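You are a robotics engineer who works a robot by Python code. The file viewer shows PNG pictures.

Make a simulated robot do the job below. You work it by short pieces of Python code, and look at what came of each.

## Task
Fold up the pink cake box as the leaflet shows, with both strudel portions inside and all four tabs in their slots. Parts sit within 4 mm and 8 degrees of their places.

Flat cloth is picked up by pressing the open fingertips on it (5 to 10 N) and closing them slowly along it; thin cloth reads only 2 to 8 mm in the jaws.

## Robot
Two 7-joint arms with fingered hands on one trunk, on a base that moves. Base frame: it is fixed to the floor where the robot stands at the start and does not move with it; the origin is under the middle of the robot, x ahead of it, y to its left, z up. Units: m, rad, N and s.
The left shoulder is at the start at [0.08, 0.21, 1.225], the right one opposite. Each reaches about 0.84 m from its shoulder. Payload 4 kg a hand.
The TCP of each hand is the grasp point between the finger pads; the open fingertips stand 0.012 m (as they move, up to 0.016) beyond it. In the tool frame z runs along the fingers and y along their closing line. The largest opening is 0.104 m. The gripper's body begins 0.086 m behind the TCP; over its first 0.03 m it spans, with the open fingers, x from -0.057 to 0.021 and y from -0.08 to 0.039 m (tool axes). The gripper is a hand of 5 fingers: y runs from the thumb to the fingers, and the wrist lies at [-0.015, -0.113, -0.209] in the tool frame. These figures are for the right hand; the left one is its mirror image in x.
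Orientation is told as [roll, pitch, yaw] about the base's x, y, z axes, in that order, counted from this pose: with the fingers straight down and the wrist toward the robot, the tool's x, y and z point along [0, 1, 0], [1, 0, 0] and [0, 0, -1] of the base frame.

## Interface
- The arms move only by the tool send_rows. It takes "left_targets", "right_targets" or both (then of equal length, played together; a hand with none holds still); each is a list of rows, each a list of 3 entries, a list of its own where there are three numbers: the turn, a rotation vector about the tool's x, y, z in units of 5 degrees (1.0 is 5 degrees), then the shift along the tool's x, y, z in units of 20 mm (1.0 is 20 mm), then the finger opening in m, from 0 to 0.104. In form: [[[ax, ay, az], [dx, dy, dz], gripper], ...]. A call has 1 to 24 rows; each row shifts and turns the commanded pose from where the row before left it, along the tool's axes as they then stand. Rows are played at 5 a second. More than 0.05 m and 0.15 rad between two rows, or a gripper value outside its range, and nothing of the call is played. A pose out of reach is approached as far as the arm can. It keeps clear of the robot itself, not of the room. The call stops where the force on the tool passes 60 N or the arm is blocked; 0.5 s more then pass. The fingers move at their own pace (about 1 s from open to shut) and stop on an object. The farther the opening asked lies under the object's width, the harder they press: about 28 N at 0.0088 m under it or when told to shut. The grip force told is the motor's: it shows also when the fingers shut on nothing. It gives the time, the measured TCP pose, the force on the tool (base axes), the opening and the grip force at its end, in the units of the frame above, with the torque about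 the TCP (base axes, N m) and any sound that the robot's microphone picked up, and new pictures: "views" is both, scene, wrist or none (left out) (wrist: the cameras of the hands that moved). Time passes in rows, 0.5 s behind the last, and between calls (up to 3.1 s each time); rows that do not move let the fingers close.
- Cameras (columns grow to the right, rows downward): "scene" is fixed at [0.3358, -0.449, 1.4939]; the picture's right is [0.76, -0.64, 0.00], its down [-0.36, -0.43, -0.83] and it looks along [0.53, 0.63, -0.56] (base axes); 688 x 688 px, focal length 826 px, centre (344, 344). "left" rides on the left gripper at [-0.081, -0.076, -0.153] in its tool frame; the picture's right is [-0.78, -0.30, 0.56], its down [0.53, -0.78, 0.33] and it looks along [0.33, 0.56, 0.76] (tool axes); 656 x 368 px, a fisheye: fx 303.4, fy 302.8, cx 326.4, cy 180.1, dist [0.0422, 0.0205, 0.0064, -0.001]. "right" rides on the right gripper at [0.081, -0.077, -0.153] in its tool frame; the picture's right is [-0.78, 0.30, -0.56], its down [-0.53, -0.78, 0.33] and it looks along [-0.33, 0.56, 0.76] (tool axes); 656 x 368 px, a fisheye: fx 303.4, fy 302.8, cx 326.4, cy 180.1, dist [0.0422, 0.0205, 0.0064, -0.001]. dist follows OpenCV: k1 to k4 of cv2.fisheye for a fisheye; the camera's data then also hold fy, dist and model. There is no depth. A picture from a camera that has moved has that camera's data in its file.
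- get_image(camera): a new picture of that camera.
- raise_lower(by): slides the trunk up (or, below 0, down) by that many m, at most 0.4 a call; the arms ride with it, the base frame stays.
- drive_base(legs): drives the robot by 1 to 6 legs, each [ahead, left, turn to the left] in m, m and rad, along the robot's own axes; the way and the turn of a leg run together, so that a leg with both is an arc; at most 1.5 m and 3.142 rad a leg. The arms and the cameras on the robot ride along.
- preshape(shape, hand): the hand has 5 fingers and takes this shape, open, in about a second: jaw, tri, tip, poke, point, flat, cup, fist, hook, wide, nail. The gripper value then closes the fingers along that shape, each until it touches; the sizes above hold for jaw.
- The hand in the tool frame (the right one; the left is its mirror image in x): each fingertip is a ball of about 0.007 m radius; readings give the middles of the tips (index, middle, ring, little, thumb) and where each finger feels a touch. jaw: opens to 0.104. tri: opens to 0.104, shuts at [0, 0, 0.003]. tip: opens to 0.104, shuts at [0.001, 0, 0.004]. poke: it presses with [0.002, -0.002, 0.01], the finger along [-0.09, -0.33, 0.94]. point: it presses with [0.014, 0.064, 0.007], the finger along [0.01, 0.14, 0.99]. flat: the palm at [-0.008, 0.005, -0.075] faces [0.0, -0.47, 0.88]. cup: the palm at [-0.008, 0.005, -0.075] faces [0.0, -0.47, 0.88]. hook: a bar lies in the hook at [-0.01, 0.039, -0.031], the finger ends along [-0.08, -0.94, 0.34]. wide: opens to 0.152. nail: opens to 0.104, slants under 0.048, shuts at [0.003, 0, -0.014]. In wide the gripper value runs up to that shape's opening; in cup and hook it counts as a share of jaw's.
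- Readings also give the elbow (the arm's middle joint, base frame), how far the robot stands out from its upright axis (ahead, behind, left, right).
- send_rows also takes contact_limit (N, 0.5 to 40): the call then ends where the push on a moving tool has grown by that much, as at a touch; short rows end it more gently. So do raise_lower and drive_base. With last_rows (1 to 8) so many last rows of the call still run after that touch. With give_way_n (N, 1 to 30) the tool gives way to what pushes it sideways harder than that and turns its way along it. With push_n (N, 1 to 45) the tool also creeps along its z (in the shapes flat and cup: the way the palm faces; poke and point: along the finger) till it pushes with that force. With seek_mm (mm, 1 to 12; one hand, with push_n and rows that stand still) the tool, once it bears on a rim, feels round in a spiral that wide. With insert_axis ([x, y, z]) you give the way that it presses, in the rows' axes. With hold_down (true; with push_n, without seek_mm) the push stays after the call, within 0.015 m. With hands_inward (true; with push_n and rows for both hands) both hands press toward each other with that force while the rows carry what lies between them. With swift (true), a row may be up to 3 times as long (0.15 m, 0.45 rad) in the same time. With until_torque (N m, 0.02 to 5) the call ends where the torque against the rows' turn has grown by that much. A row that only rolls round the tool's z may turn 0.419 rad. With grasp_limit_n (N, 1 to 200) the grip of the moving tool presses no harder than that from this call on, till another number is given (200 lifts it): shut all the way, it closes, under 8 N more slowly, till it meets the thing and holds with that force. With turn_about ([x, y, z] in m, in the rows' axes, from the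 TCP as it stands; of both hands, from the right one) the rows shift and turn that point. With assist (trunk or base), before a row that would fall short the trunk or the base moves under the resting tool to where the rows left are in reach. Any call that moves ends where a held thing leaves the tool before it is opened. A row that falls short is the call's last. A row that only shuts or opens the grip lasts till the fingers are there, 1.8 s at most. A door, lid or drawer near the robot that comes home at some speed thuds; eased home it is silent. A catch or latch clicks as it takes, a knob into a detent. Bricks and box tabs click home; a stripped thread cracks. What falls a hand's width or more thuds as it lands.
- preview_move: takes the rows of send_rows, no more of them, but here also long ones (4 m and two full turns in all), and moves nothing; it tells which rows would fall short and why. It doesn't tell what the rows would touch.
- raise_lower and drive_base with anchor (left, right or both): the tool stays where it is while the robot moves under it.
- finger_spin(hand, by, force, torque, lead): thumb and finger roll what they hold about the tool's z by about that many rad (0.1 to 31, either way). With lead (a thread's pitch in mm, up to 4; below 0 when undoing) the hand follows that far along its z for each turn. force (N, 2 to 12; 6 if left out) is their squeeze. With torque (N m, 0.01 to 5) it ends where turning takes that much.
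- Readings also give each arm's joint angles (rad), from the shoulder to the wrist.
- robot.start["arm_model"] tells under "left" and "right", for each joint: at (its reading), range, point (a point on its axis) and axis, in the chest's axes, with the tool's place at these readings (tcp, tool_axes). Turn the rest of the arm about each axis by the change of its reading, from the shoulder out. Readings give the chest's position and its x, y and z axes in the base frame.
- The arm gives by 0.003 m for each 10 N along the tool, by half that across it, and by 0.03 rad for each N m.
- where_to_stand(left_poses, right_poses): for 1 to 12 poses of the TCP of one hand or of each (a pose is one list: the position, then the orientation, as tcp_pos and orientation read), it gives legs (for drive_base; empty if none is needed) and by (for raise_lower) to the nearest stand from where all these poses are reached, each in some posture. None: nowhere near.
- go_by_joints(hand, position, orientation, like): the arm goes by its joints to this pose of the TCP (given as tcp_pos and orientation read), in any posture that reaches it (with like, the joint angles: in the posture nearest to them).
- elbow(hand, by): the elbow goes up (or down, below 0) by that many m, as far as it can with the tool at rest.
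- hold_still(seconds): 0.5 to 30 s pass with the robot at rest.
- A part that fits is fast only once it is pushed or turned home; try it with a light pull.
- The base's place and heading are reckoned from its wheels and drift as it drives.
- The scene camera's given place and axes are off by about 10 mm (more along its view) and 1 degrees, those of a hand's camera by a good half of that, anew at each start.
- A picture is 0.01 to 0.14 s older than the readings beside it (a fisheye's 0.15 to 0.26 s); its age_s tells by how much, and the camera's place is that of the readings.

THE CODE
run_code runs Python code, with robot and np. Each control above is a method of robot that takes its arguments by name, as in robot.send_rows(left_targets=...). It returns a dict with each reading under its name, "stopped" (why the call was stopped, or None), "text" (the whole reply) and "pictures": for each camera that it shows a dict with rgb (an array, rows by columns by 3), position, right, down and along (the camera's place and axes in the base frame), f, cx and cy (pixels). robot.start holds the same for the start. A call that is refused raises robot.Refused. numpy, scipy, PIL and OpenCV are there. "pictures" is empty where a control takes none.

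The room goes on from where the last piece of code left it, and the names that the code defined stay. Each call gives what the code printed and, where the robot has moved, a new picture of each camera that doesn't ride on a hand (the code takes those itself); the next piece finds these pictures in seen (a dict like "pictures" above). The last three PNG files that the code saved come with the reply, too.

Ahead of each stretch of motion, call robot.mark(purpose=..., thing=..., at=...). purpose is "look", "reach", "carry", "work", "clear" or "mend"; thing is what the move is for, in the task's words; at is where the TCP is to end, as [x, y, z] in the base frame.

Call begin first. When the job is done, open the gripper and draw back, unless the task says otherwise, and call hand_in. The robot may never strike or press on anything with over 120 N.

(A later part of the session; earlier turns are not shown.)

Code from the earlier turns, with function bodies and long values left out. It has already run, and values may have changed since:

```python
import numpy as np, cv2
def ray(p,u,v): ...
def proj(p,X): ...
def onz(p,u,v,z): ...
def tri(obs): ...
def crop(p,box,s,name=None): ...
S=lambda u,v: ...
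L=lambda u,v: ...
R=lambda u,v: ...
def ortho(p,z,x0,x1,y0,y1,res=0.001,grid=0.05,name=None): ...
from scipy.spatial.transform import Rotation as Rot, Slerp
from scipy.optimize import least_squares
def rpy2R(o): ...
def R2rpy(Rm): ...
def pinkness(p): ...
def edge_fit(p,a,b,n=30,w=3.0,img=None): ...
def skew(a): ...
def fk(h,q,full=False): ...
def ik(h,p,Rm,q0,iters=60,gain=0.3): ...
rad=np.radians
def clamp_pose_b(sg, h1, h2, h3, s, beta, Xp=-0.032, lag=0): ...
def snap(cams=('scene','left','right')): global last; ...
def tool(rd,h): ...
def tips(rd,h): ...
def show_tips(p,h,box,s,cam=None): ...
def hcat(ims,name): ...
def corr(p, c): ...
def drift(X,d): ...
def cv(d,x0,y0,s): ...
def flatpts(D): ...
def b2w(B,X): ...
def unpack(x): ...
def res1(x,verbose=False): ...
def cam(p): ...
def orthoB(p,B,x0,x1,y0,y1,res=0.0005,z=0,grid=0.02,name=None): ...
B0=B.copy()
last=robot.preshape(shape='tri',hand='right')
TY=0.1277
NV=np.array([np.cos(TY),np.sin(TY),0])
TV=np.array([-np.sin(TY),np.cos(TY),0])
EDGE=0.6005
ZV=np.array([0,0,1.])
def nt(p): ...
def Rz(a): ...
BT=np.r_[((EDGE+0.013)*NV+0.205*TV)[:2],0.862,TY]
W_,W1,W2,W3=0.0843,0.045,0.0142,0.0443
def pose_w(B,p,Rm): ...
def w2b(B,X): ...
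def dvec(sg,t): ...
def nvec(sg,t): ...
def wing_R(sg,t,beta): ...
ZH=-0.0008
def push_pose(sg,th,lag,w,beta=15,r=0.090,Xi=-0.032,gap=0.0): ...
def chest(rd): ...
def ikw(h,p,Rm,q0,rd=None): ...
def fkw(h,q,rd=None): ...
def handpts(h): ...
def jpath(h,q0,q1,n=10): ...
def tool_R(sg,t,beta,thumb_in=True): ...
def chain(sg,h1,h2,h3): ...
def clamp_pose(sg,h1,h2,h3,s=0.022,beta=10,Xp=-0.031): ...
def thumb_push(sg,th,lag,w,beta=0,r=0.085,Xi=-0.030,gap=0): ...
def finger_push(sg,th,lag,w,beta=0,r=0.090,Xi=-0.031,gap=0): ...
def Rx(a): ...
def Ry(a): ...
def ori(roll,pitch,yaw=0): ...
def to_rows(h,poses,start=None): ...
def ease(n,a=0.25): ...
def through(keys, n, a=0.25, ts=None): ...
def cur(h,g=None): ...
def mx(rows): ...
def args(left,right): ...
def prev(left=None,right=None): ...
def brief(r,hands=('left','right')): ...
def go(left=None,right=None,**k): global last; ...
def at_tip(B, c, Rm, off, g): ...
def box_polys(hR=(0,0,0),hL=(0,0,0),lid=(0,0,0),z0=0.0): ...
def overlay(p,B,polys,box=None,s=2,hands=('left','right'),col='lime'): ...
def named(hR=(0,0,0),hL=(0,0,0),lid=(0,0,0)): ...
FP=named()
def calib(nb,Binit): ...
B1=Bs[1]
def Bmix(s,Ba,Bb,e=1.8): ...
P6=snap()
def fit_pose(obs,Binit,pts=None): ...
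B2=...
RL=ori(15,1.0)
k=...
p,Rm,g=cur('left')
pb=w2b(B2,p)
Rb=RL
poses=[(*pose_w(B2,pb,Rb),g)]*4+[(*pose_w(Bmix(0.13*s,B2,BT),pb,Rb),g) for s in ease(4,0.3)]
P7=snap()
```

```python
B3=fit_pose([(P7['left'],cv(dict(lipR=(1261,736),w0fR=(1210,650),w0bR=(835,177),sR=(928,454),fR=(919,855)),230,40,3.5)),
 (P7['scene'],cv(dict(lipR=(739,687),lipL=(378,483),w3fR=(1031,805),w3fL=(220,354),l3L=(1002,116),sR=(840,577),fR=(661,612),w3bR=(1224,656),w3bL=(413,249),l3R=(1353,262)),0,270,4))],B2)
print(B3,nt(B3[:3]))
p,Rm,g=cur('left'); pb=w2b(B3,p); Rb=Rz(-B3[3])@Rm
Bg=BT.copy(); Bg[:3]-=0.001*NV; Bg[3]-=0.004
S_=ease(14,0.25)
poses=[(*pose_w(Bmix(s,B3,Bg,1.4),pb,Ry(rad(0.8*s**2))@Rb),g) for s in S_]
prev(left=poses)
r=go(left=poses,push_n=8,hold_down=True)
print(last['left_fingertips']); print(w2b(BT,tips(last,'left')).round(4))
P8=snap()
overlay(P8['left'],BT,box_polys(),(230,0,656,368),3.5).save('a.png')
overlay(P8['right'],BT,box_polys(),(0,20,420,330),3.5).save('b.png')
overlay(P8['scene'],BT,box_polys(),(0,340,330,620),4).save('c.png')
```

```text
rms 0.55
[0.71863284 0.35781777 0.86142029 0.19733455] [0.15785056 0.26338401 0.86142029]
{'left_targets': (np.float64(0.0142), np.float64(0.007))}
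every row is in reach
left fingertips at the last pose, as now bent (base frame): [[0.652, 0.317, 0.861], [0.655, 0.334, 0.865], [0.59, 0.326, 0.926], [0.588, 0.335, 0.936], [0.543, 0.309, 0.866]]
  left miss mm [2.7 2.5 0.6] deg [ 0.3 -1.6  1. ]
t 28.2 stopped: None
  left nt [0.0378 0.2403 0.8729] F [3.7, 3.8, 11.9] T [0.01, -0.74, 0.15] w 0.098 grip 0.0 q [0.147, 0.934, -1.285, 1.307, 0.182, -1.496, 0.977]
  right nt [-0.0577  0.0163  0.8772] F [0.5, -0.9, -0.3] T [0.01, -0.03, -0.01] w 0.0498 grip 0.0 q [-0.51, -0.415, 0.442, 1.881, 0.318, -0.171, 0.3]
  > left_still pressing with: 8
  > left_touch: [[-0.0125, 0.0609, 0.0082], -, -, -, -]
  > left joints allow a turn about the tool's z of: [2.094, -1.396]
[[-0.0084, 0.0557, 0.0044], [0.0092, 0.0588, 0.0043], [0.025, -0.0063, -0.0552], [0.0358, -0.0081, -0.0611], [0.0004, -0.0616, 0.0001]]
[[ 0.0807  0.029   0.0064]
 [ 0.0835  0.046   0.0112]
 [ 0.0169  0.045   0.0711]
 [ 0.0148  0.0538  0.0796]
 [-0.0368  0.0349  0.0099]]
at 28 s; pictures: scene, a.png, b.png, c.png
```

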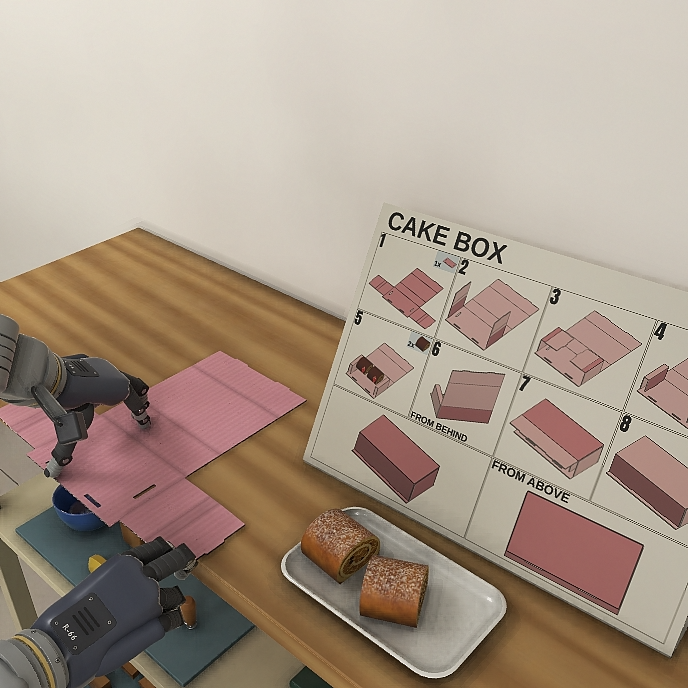

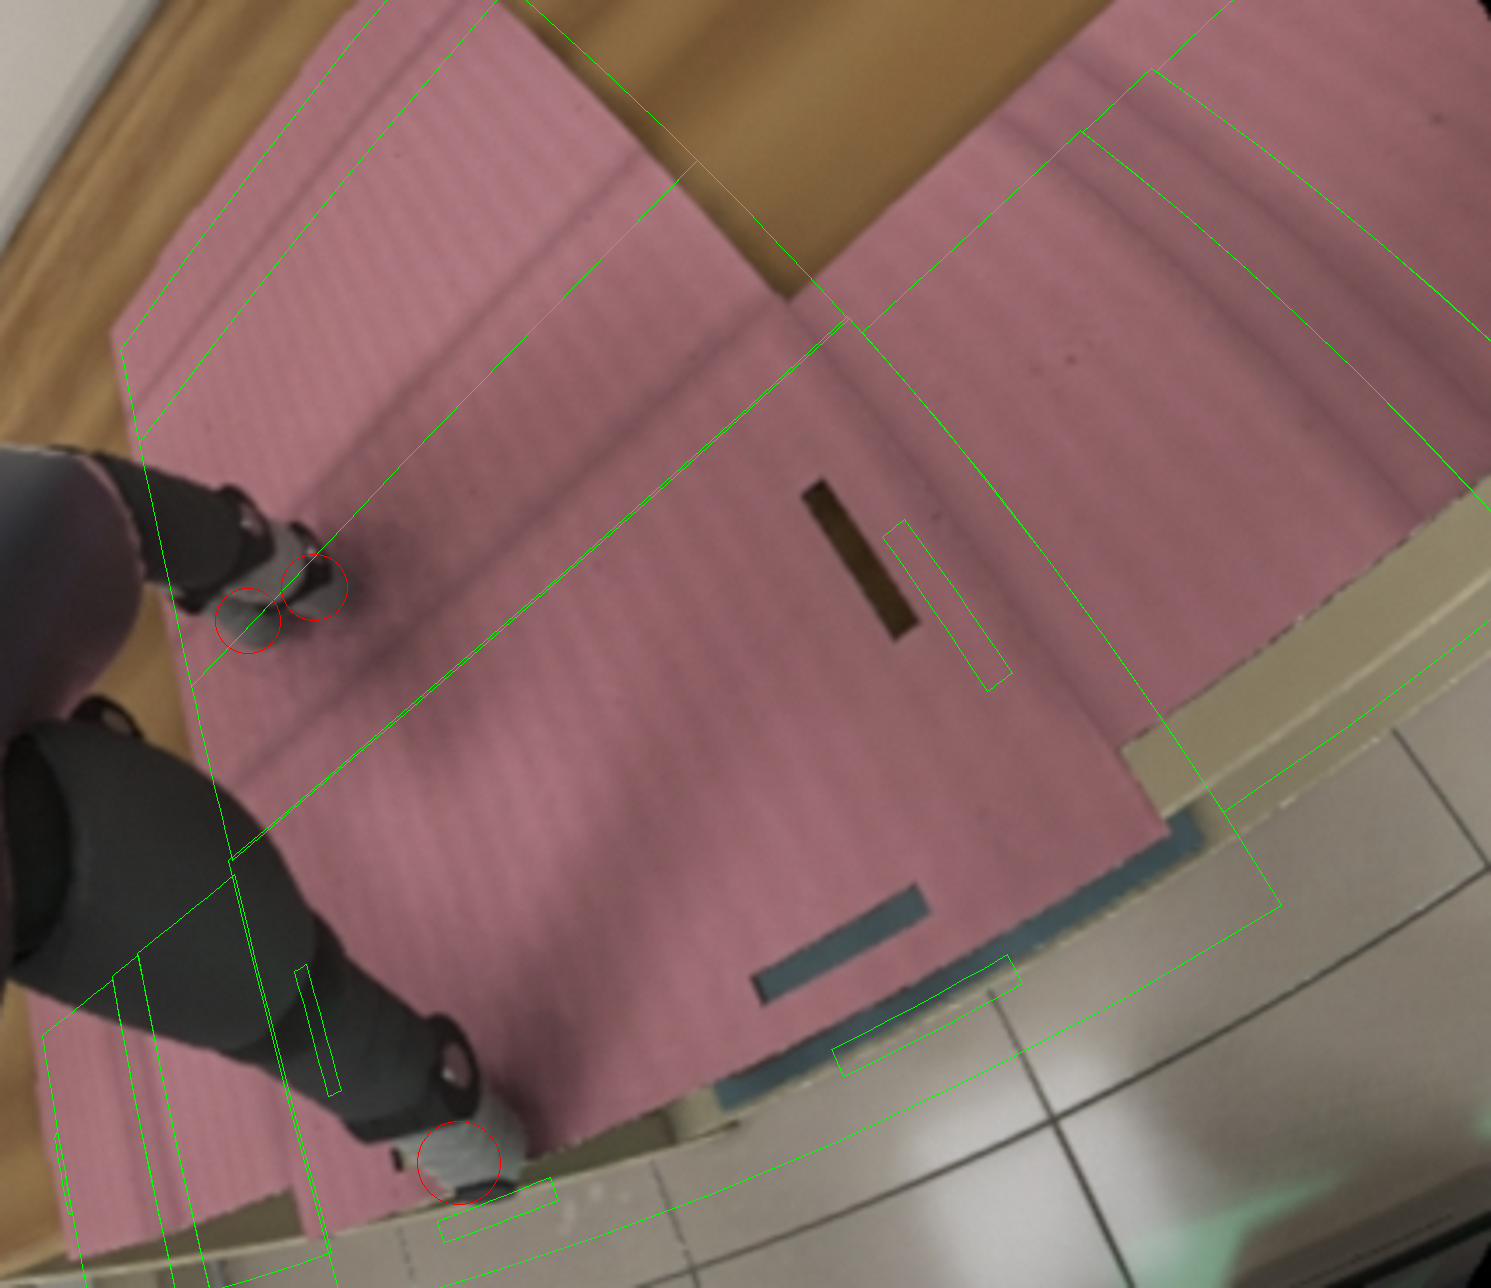

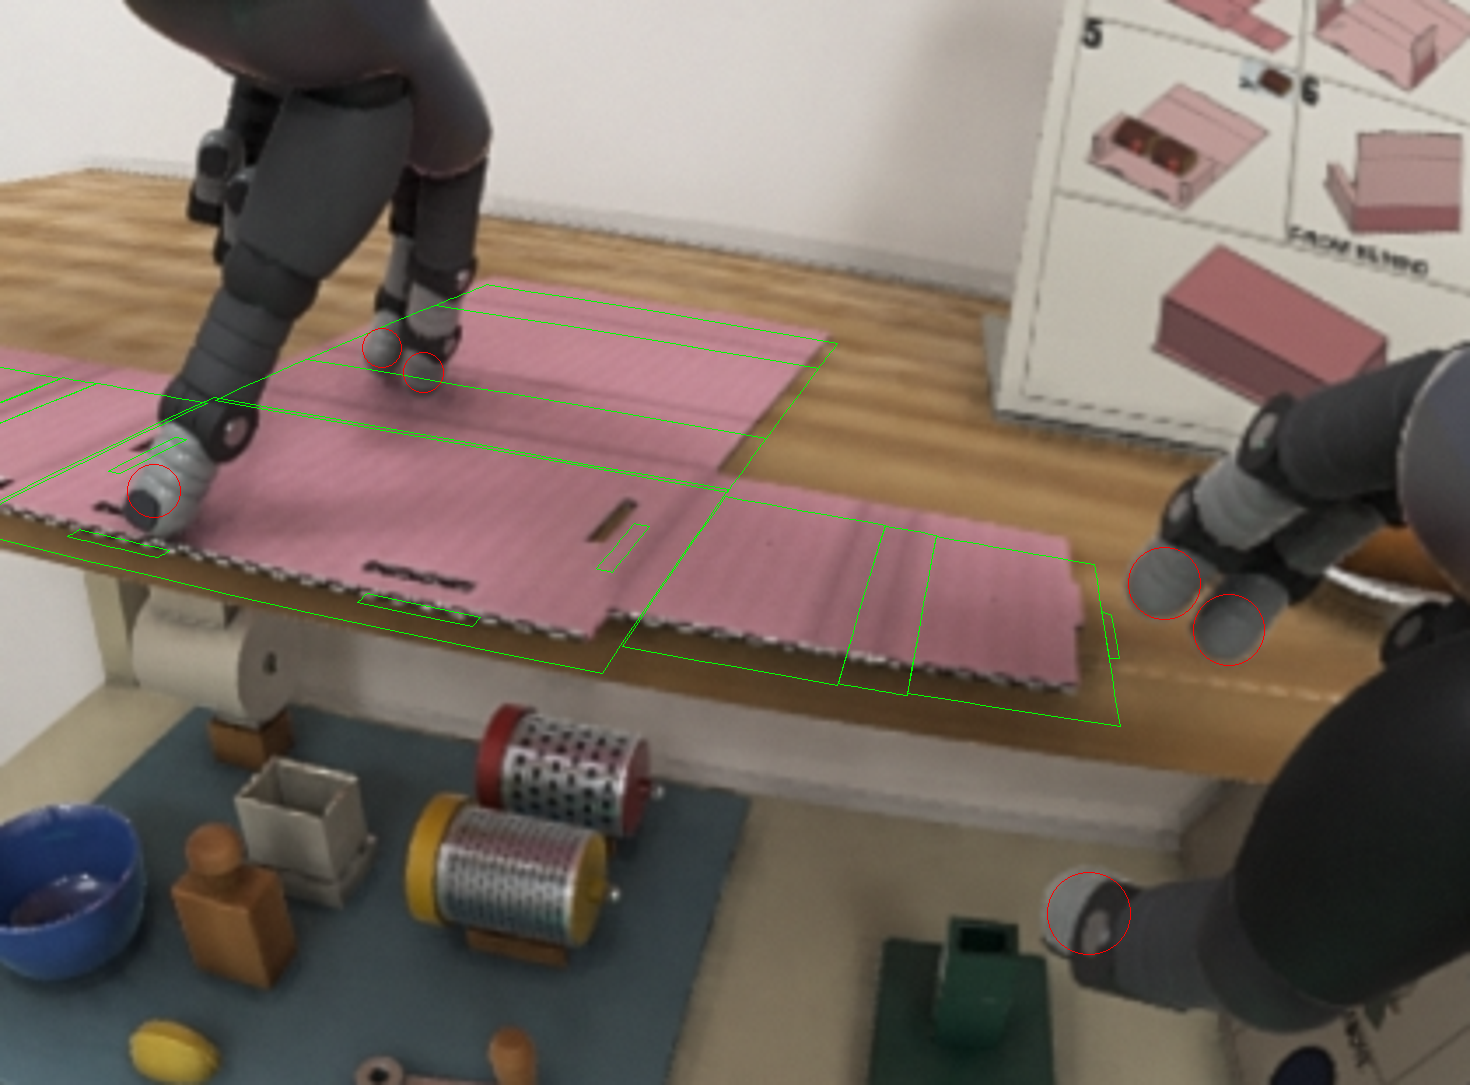

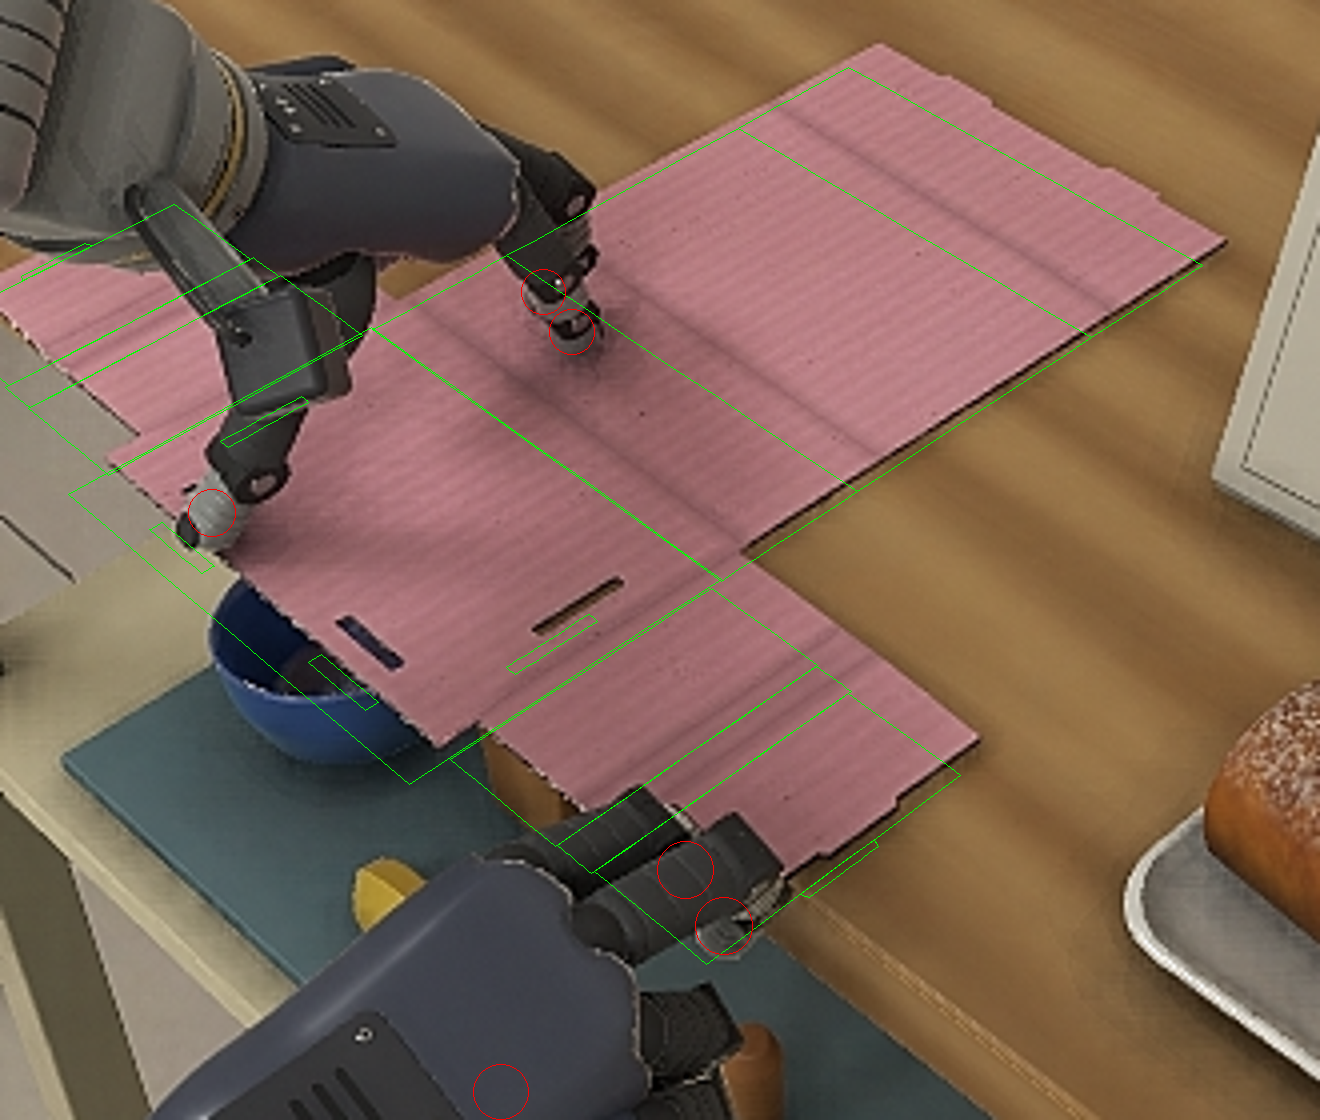

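```python
o8=[(P8['left'],cv(dict(lipR=(1172,832),w0fR=(1121,748),w0bR=(790,300),sR=(860,559),fR=(841,944),lipL=(309,1240),w3fL=(72,1261),l3L=(110,336)),230,0,3.5)),
 (P8['scene'],cv(dict(lipR=(439,745),lipL=(107,461),l3L=(881,43),sR=(577,606),fR=(369,643),w3bR=(979,737),l3R=(1228,239),w0bR=(742,551)),0,340,4)),
 (P8['right'],cv(dict(lipR=(593,634),w3fR=(1078,685),w3bR=(1066,538),w0bR=(718,470),sR=(612,520),fR=(419,577),l3R=(831,333)),0,20,3.5))]
B4=fit_pose(o8,BT); print(B4,nt(B4[:3]),np.degrees(B4[3]-TY))
for o in o8: b=fit_pose([o],BT); print(o[0]['cam'],nt(b[:3]).round(4),np.degrees(b[3]-TY).round(2))
print(w2b(B4,tips(last,'left')).round(4))
p=P8['right']; print([nt(onz(cam(p),*(np.array(u)/3.5+[0,20]),0.8595)).round(4) for u in [(1130,672),(1250,688),(1350,699)]])
```

```text
rms 0.66
[0.59601607 0.28944926 0.86142029 0.11584318] [0.02752526 0.21118784 0.86142029] -0.6793458838454199
rms 0.58
left [0.0275 0.2109 0.8614] -0.56
rms 0.58
scene [0.0275 0.211  0.8614] -0.87
rms 0.38
right [0.0276 0.2124 0.8614] -0.3
[[ 0.0659  0.0236  0.0064]
 [ 0.0685  0.0406  0.0112]
 [ 0.0019  0.0388  0.0711]
 [-0.0003  0.0476  0.0796]
 [-0.0516  0.0281  0.0099]]
[array([-0.0019,  0.0122,  0.8595]), array([-7.000e-04, -1.740e-02,  8.595e-01]), array([ 0.0013, -0.0441,  0.8595])]
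at 28 s; pictures: none, as the robot has not moved
```

```python
p,Rm,g=cur('left'); d=-0.0165*NV
poses=[(p+d*s,Rm,g) for s in ease(4,0.3)]
piv=np.array([0.0,0.058,0.011]); c=p+d+Rm@piv+0.002*NV
Rend=Rz(TY)@ori(-9,2.0)
for Q in Slerp([0,1],Rot.from_matrix([Rm,Rend]))(ease(6,0.3)).as_matrix(): poses.append((c-Q@piv+np.array([0,0,0]),Q,g))
# the fingertips roll on the card as the hand leans
poses=[(q+TV*0.003*max(0,i-3)/6+ZV*0.0025*max(0,i-3)/6,Q,g) for i,(q,Q,g) in enumerate(poses)]
prev(left=poses)
r=go(left=poses,push_n=8,hold_down=True)
print(last['left_fingertips'])
P9=snap()
BT=B4.copy(); BT[:3]+=-0.0145*NV
print(w2b(BT,tips(last,'left')).round(4))
overlay(P9['left'],BT,box_polys(),(230,0,656,368),3.5).save('a.png')
overlay(P9['right'],BT,box_polys(),(0,20,420,330),3.5).save('b.png')
overlay(P9['scene'],BT,box_polys(),(0,340,330,620),4).save('c.png')
```

```text
{'left_targets': (np.float64(0.0053), np.float64(0.087))}
every row is in reach
left fingertips at the last pose, as now bent (base frame): [[0.639, 0.322, 0.865], [0.64, 0.339, 0.863], [0.571, 0.356, 0.918], [0.569, 0.368, 0.923], [0.52, 0.317, 0.867]]
  left miss mm [-3.2 -1.8 -1.4] deg [ 0.4  0.4 -0.9]
t 30.8 stopped: None
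  left nt [0.0198 0.2468 0.8737] F [-2.4, -0.3, 10.5] T [0.17, -0.57, 0.03] w 0.1019 grip 0.1 q [0.469, 0.723, -1.223, 1.552, 0.283, -1.223, 0.894]
  right nt [-0.0578  0.0161  0.8773] F [-0.2, -0.6, 0.1] T [0.04, -0.01, 0.0] w 0.0498 grip 0.0 q [-0.51, -0.414, 0.442, 1.881, 0.318, -0.171, 0.3]
  > left_still pressing with: 8
  > left_touch: [-, [0.011, 0.0625, 0.0111], -, -, -]
  > left joints allow a turn about the tool's z of: [2.443, -2.269]
[[-0.0079, 0.0537, 0.0036], [0.0073, 0.0601, 0.0041], [0.025, -0.0063, -0.0552], [0.0358, -0.0081, -0.0611], [-0.0003, -0.0595, 0.002]]
[[ 0.0601  0.0275  0.0114]
 [ 0.0665  0.0424  0.0088]
 [-0.0015  0.0687  0.0629]
 [-0.0034  0.0802  0.0671]
 [-0.0531  0.035   0.0087]]
at 31 s; pictures: scene, a.png, b.png, c.png
```

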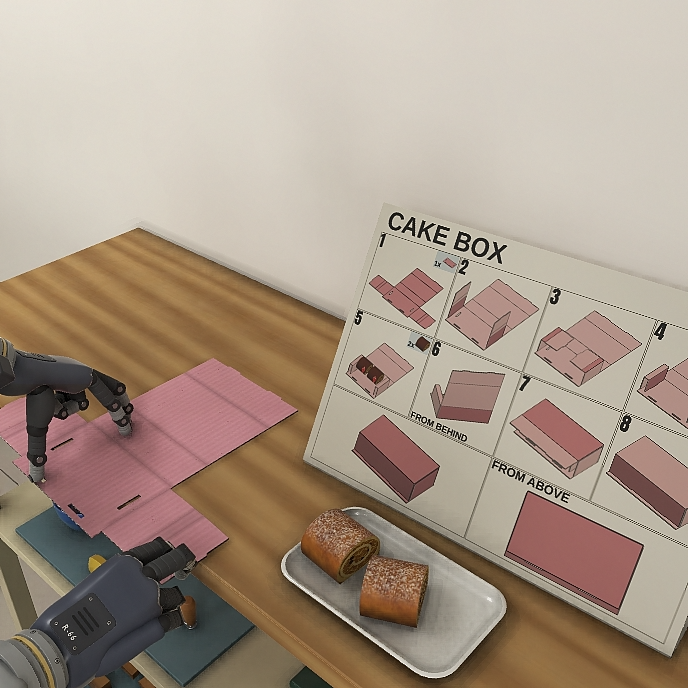

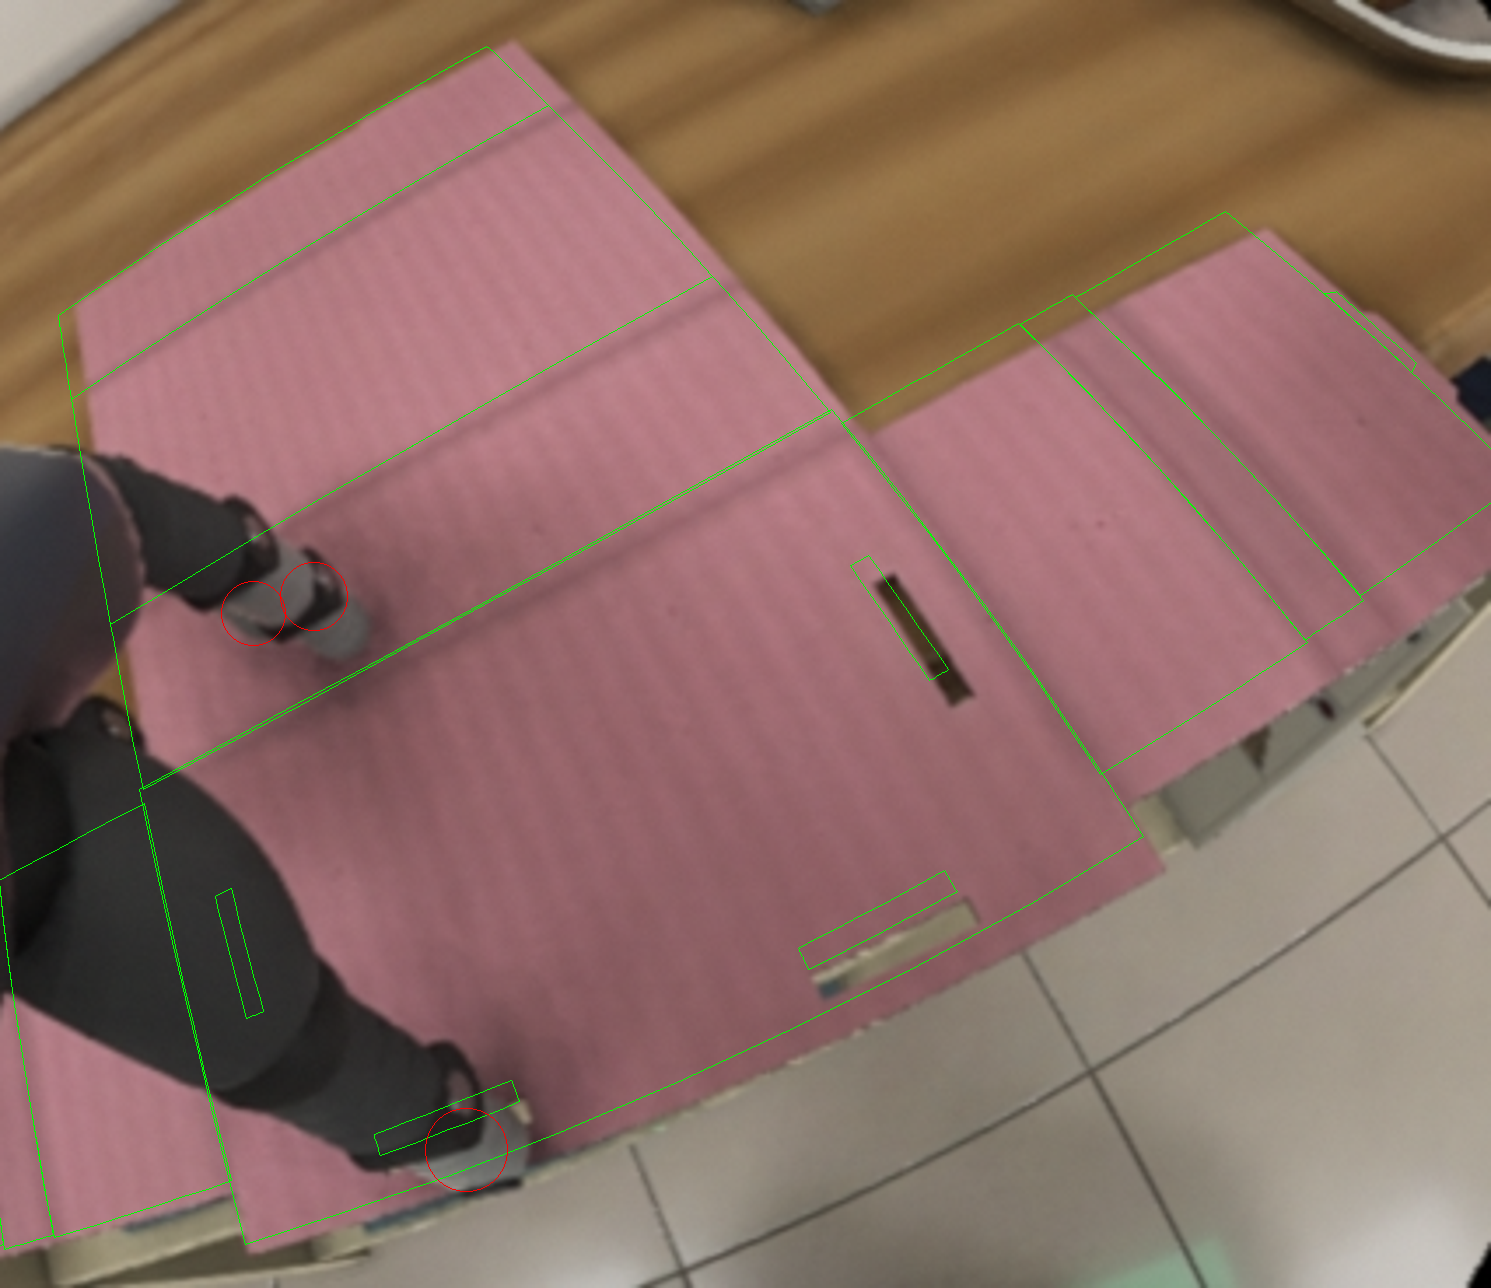

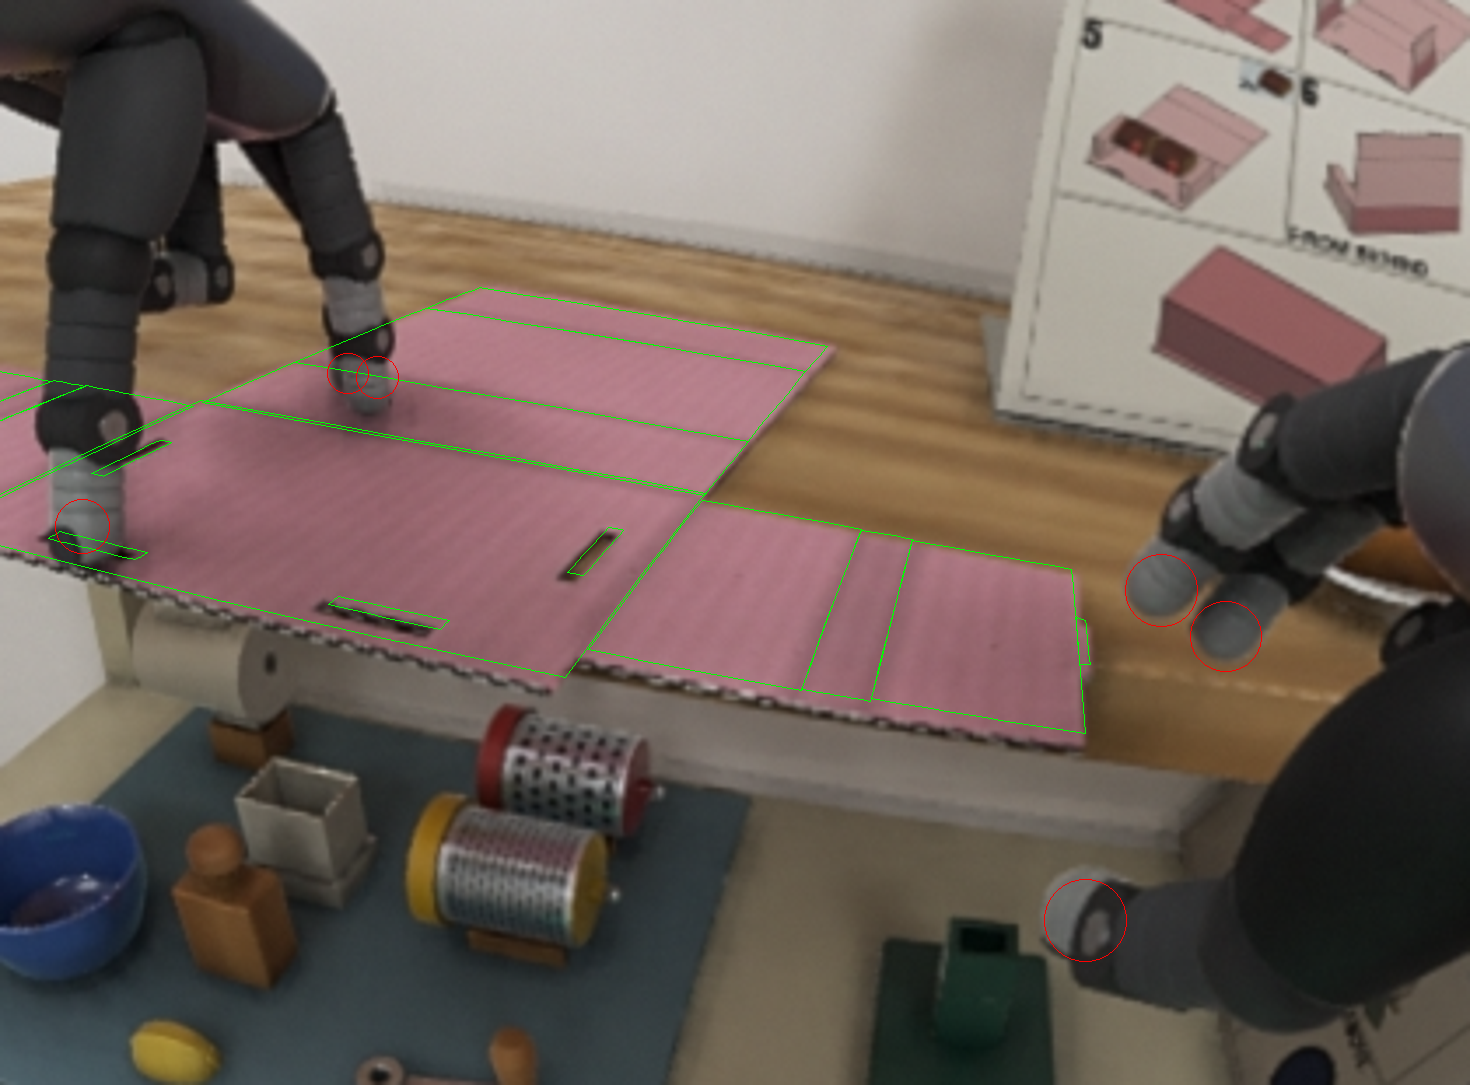

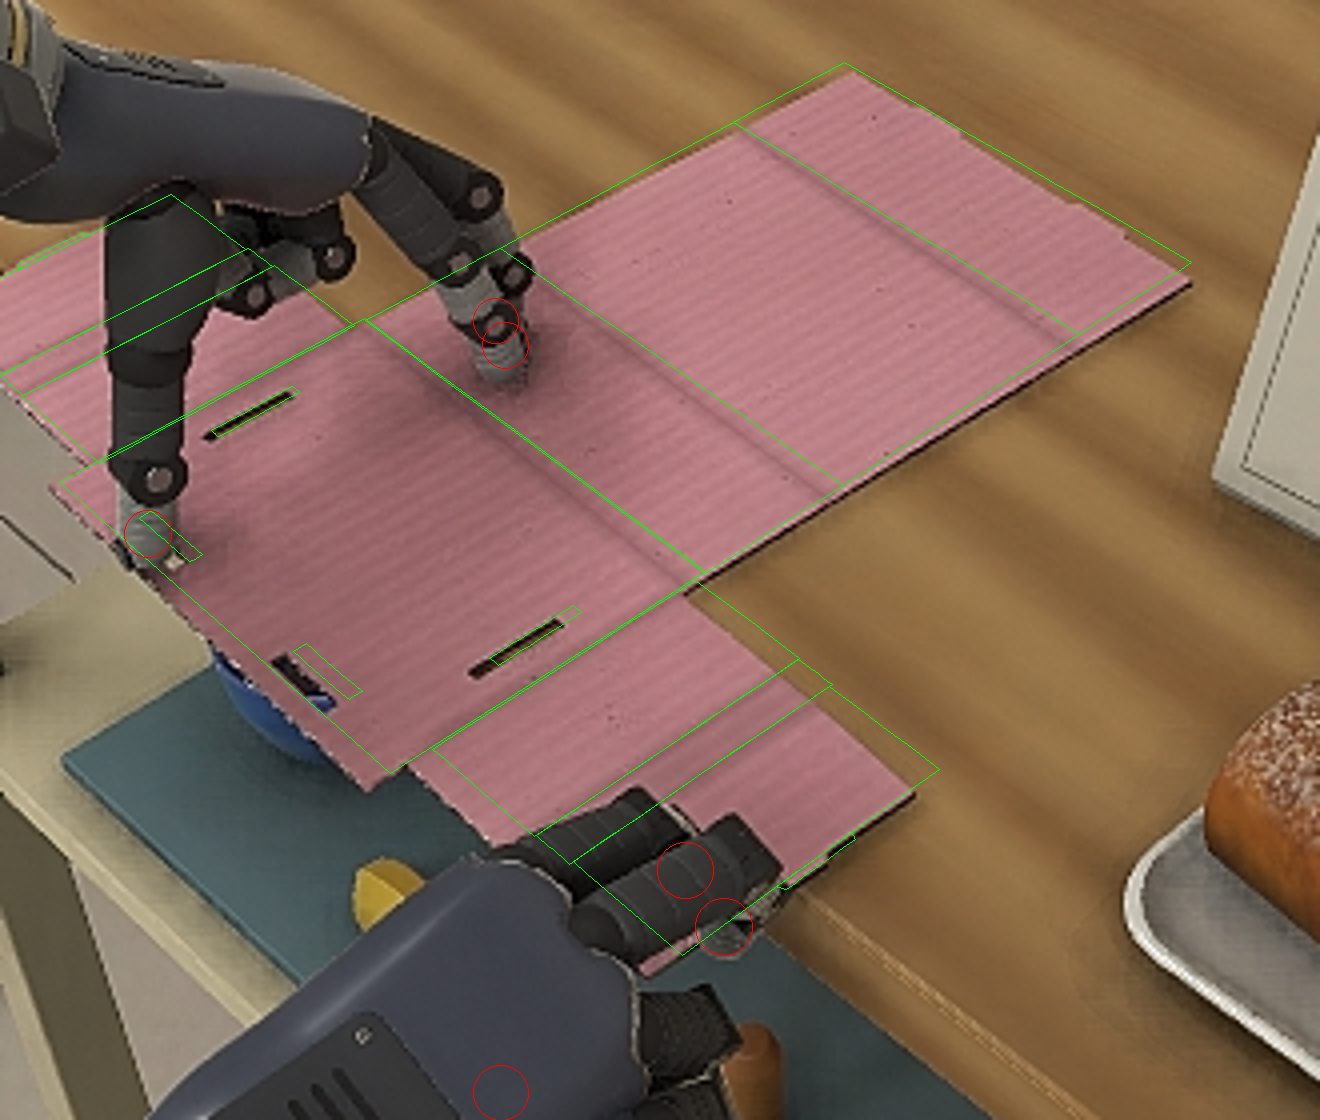

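```python
o9=[(P9['left'],cv(dict(lipR=(1167,870),w0fR=(1129,800),w0bR=(872,435),sR=(923,639),fR=(895,950),lipL=(250,1254),l3L=(74,310),l3R=(515,41),w3bR=(1268,229)),230,0,3.5)),
 (P9['scene'],cv(dict(lipR=(369,791),lipL=(50,488),l3L=(852,71),sR=(516,649),sL=(249,416),w3bR=(917,792),l3R=(1193,281),w0bR=(684,594)),0,340,4)),
 (P9['right'],cv(dict(lipR=(552,688),w3fR=(1084,746),w3bR=(1074,573),w0bR=(703,500),sR=(588,557),fR=(377,618),l3R=(838,346)),0,20,3.5))]
B5=fit_pose(o9,BT); print(B5,nt(B5[:3]),np.degrees(B5[3]-TY))
for o in o9: b=fit_pose([o],BT); print(o[0]['cam'],nt(b[:3]).round(4),np.degrees(b[3]-TY).round(2))
BX=B5.copy()
TH=np.array([0.0004,-0.0332,0.0034])
def r2_pose(th,r=0.093,Xi=-0.029,gap=0.0):
    t=rad(th); s=np.clip(th/90,0,1.3); Rm=ori(25+28*s,38-4*s,0)
    off=0.014*(1-min(s,1))+0.009*min(s,1)+gap
    c=np.array([Xi,-W_,ZH])+r*dvec(-1,t)-off*nvec(-1,t)
    return at_tip(BX,c,Rm,TH,0.05)
def under(X,h): return at_tip(BX,[X,-W_-0.093,h],ori(25,38),TH,0.05)
Rin=through([cur('right'),under(-0.066,-0.017),under(-0.029,-0.019)],6)
Rarc=[r2_pose(110*s) for s in ease(16,0.2)]
prev(right=Rin+Rarc)
q=last['right_joint angles']
for p,Rm,g in (Rin+Rarc)[::2]:
    T=w2b(BX,np.array([[0.0076,0.0322,0.0046],[-0.0087,0.031,0.0037],[-0.045,0.02,-0.03],TH,[0.081,-0.077,-0.153],[0.024,0.02,-0.086]])@Rm.T+p)
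    print((T*1000).round().astype(int).tolist())
p,Rm=tool(last,'left'); print('left cam',w2b(BX,p+Rm@np.array([-0.081,-0.076,-0.153])).round(3),'wrist',w2b(BX,p+Rm@np.array([0.015,-0.113,-0.209])).round(3))
```

```text
rms 0.64
[0.57742084 0.28595216 0.86142029 0.09236773] [0.00863608 0.21008738 0.86142029] -2.0243901959305637
rms 0.34
left [0.0086 0.2096 0.8614] -2.1
rms 0.45
scene [0.0083 0.2099 0.8614] -2.1
rms 0.32
right [0.011  0.2114 0.8614] -1.8
{'right_targets': (np.float64(0.0129), np.float64(0.044))}
every row is in reach
right fingertips at the last pose, as now bent (base frame): [[0.61, 0.201, 0.976], [0.611, 0.192, 0.961], [0.55, 0.154, 0.962], [0.546, 0.144, 0.955], [0.553, 0.221, 0.951]]
[[-27, -192, 30], [-28, -207, 23], [-57, -249, 25], [-80, -184, -9], [-211, -155, 112], [-92, -206, 95]]
[[-8, -187, 21], [-9, -202, 14], [-39, -243, 17], [-60, -177, -18], [-191, -144, 104], [-73, -199, 86]]
[[17, -187, 20], [15, -202, 13], [-14, -243, 15], [-36, -177, -19], [-166, -144, 102], [-49, -199, 85]]
[[23, -188, 28], [22, -203, 21], [-8, -244, 23], [-29, -178, -11], [-160, -147, 111], [-42, -201, 93]]
[[24, -190, 48], [22, -205, 40], [-7, -246, 39], [-29, -178, 10], [-159, -156, 135], [-41, -208, 112]]
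[[24, -186, 72], [23, -199, 63], [-6, -241, 59], [-29, -170, 36], [-157, -161, 164], [-40, -210, 135]]
[[25, -174, 93], [23, -187, 82], [-6, -228, 75], [-29, -156, 59], [-156, -158, 189], [-38, -204, 154]]
[[25, -157, 109], [24, -168, 97], [-5, -209, 87], [-29, -136, 77], [-155, -150, 207], [-37, -192, 168]]
[[26, -134, 118], [24, -145, 105], [-4, -185, 91], [-29, -111, 89], [-154, -138, 218], [-36, -175, 174]]
[[26, -110, 119], [25, -119, 106], [-3, -158, 89], [-29, -85, 93], [-152, -124, 220], [-34, -156, 172]]
[[26, -91, 115], [25, -99, 101], [-3, -137, 82], [-29, -65, 91], [-151, -114, 215], [-33, -141, 165]]
left cam [-0.069 -0.022  0.173] wrist [-0.11   0.08   0.213]
at 31 s; pictures: scene
```

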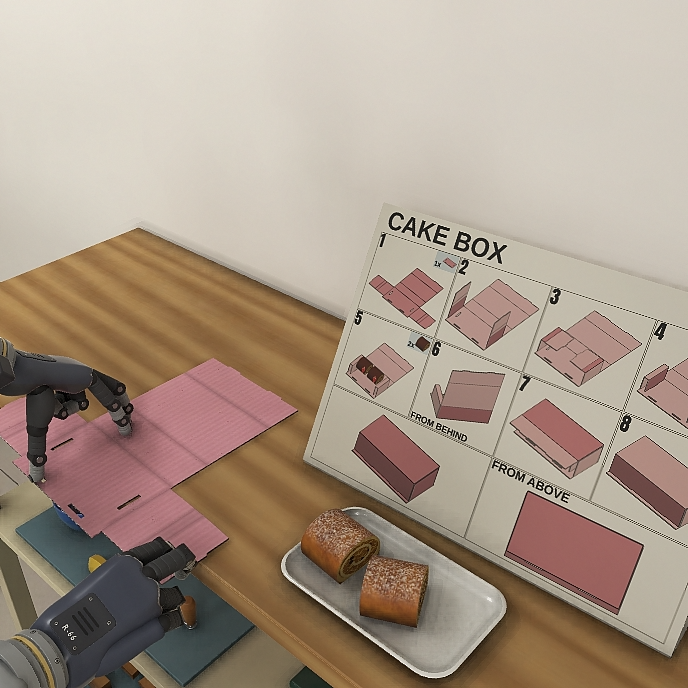

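```python
robot.mark(purpose='work',thing='right side wall of the cake box',at=list(r2_pose(110)[0]))
Rarc=[r2_pose(55*s) for s in ease(8,0.25)]
r=go(right=Rin+Rarc)
def views(Pk,B,polys,sb=(0,340,330,640),lb=(0,0,656,368),rb=(0,0,656,368),s=2.2):
    overlay(Pk['left'],B,polys,lb,s*656/(lb[2]-lb[0]) if lb[2]-lb[0]>450 else 3.5).save('a.png')
    overlay(Pk['right'],B,polys,rb,s*656/(rb[2]-rb[0]) if rb[2]-rb[0]>450 else 3.5).save('b.png')
    overlay(Pk['scene'],B,polys,sb,4).save('c.png')
PA=snap(); views(PA,BX,box_polys(hR=(55,0,0)))
```

```text
right miss mm [-0.3  0.   1. ] deg [-0.1 -0.1 -0.3]
t 34.1 stopped: None
  left nt [0.0199 0.2459 0.8735] F [0.6, -2.0, 8.5] T [0.09, -0.48, -0.11] w 0.1037 grip 0.0 q [0.471, 0.724, -1.223, 1.553, 0.284, -1.222, 0.89]
  right nt [-0.0013  0.0487  0.9476] F [0.7, 0.4, 0.0] T [0.0, -0.03, 0.01] w 0.0498 grip 0.1 q [-0.485, -0.138, 0.497, 1.909, 0.429, -0.468, 0.394]
  > left_still pressing with: 8
  > left_touch: [-, [0.0128, 0.0619, 0.0113], -, -, [0.0013, -0.0596, 0.0091]]
  > right_touch: [-, -, -, -, [0.0067, -0.0337, 0.0029]]
  > right joints allow a turn about the tool's z of: [2.094, 0.0]
at 34 s; pictures: scene, a.png, b.png, c.png
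```

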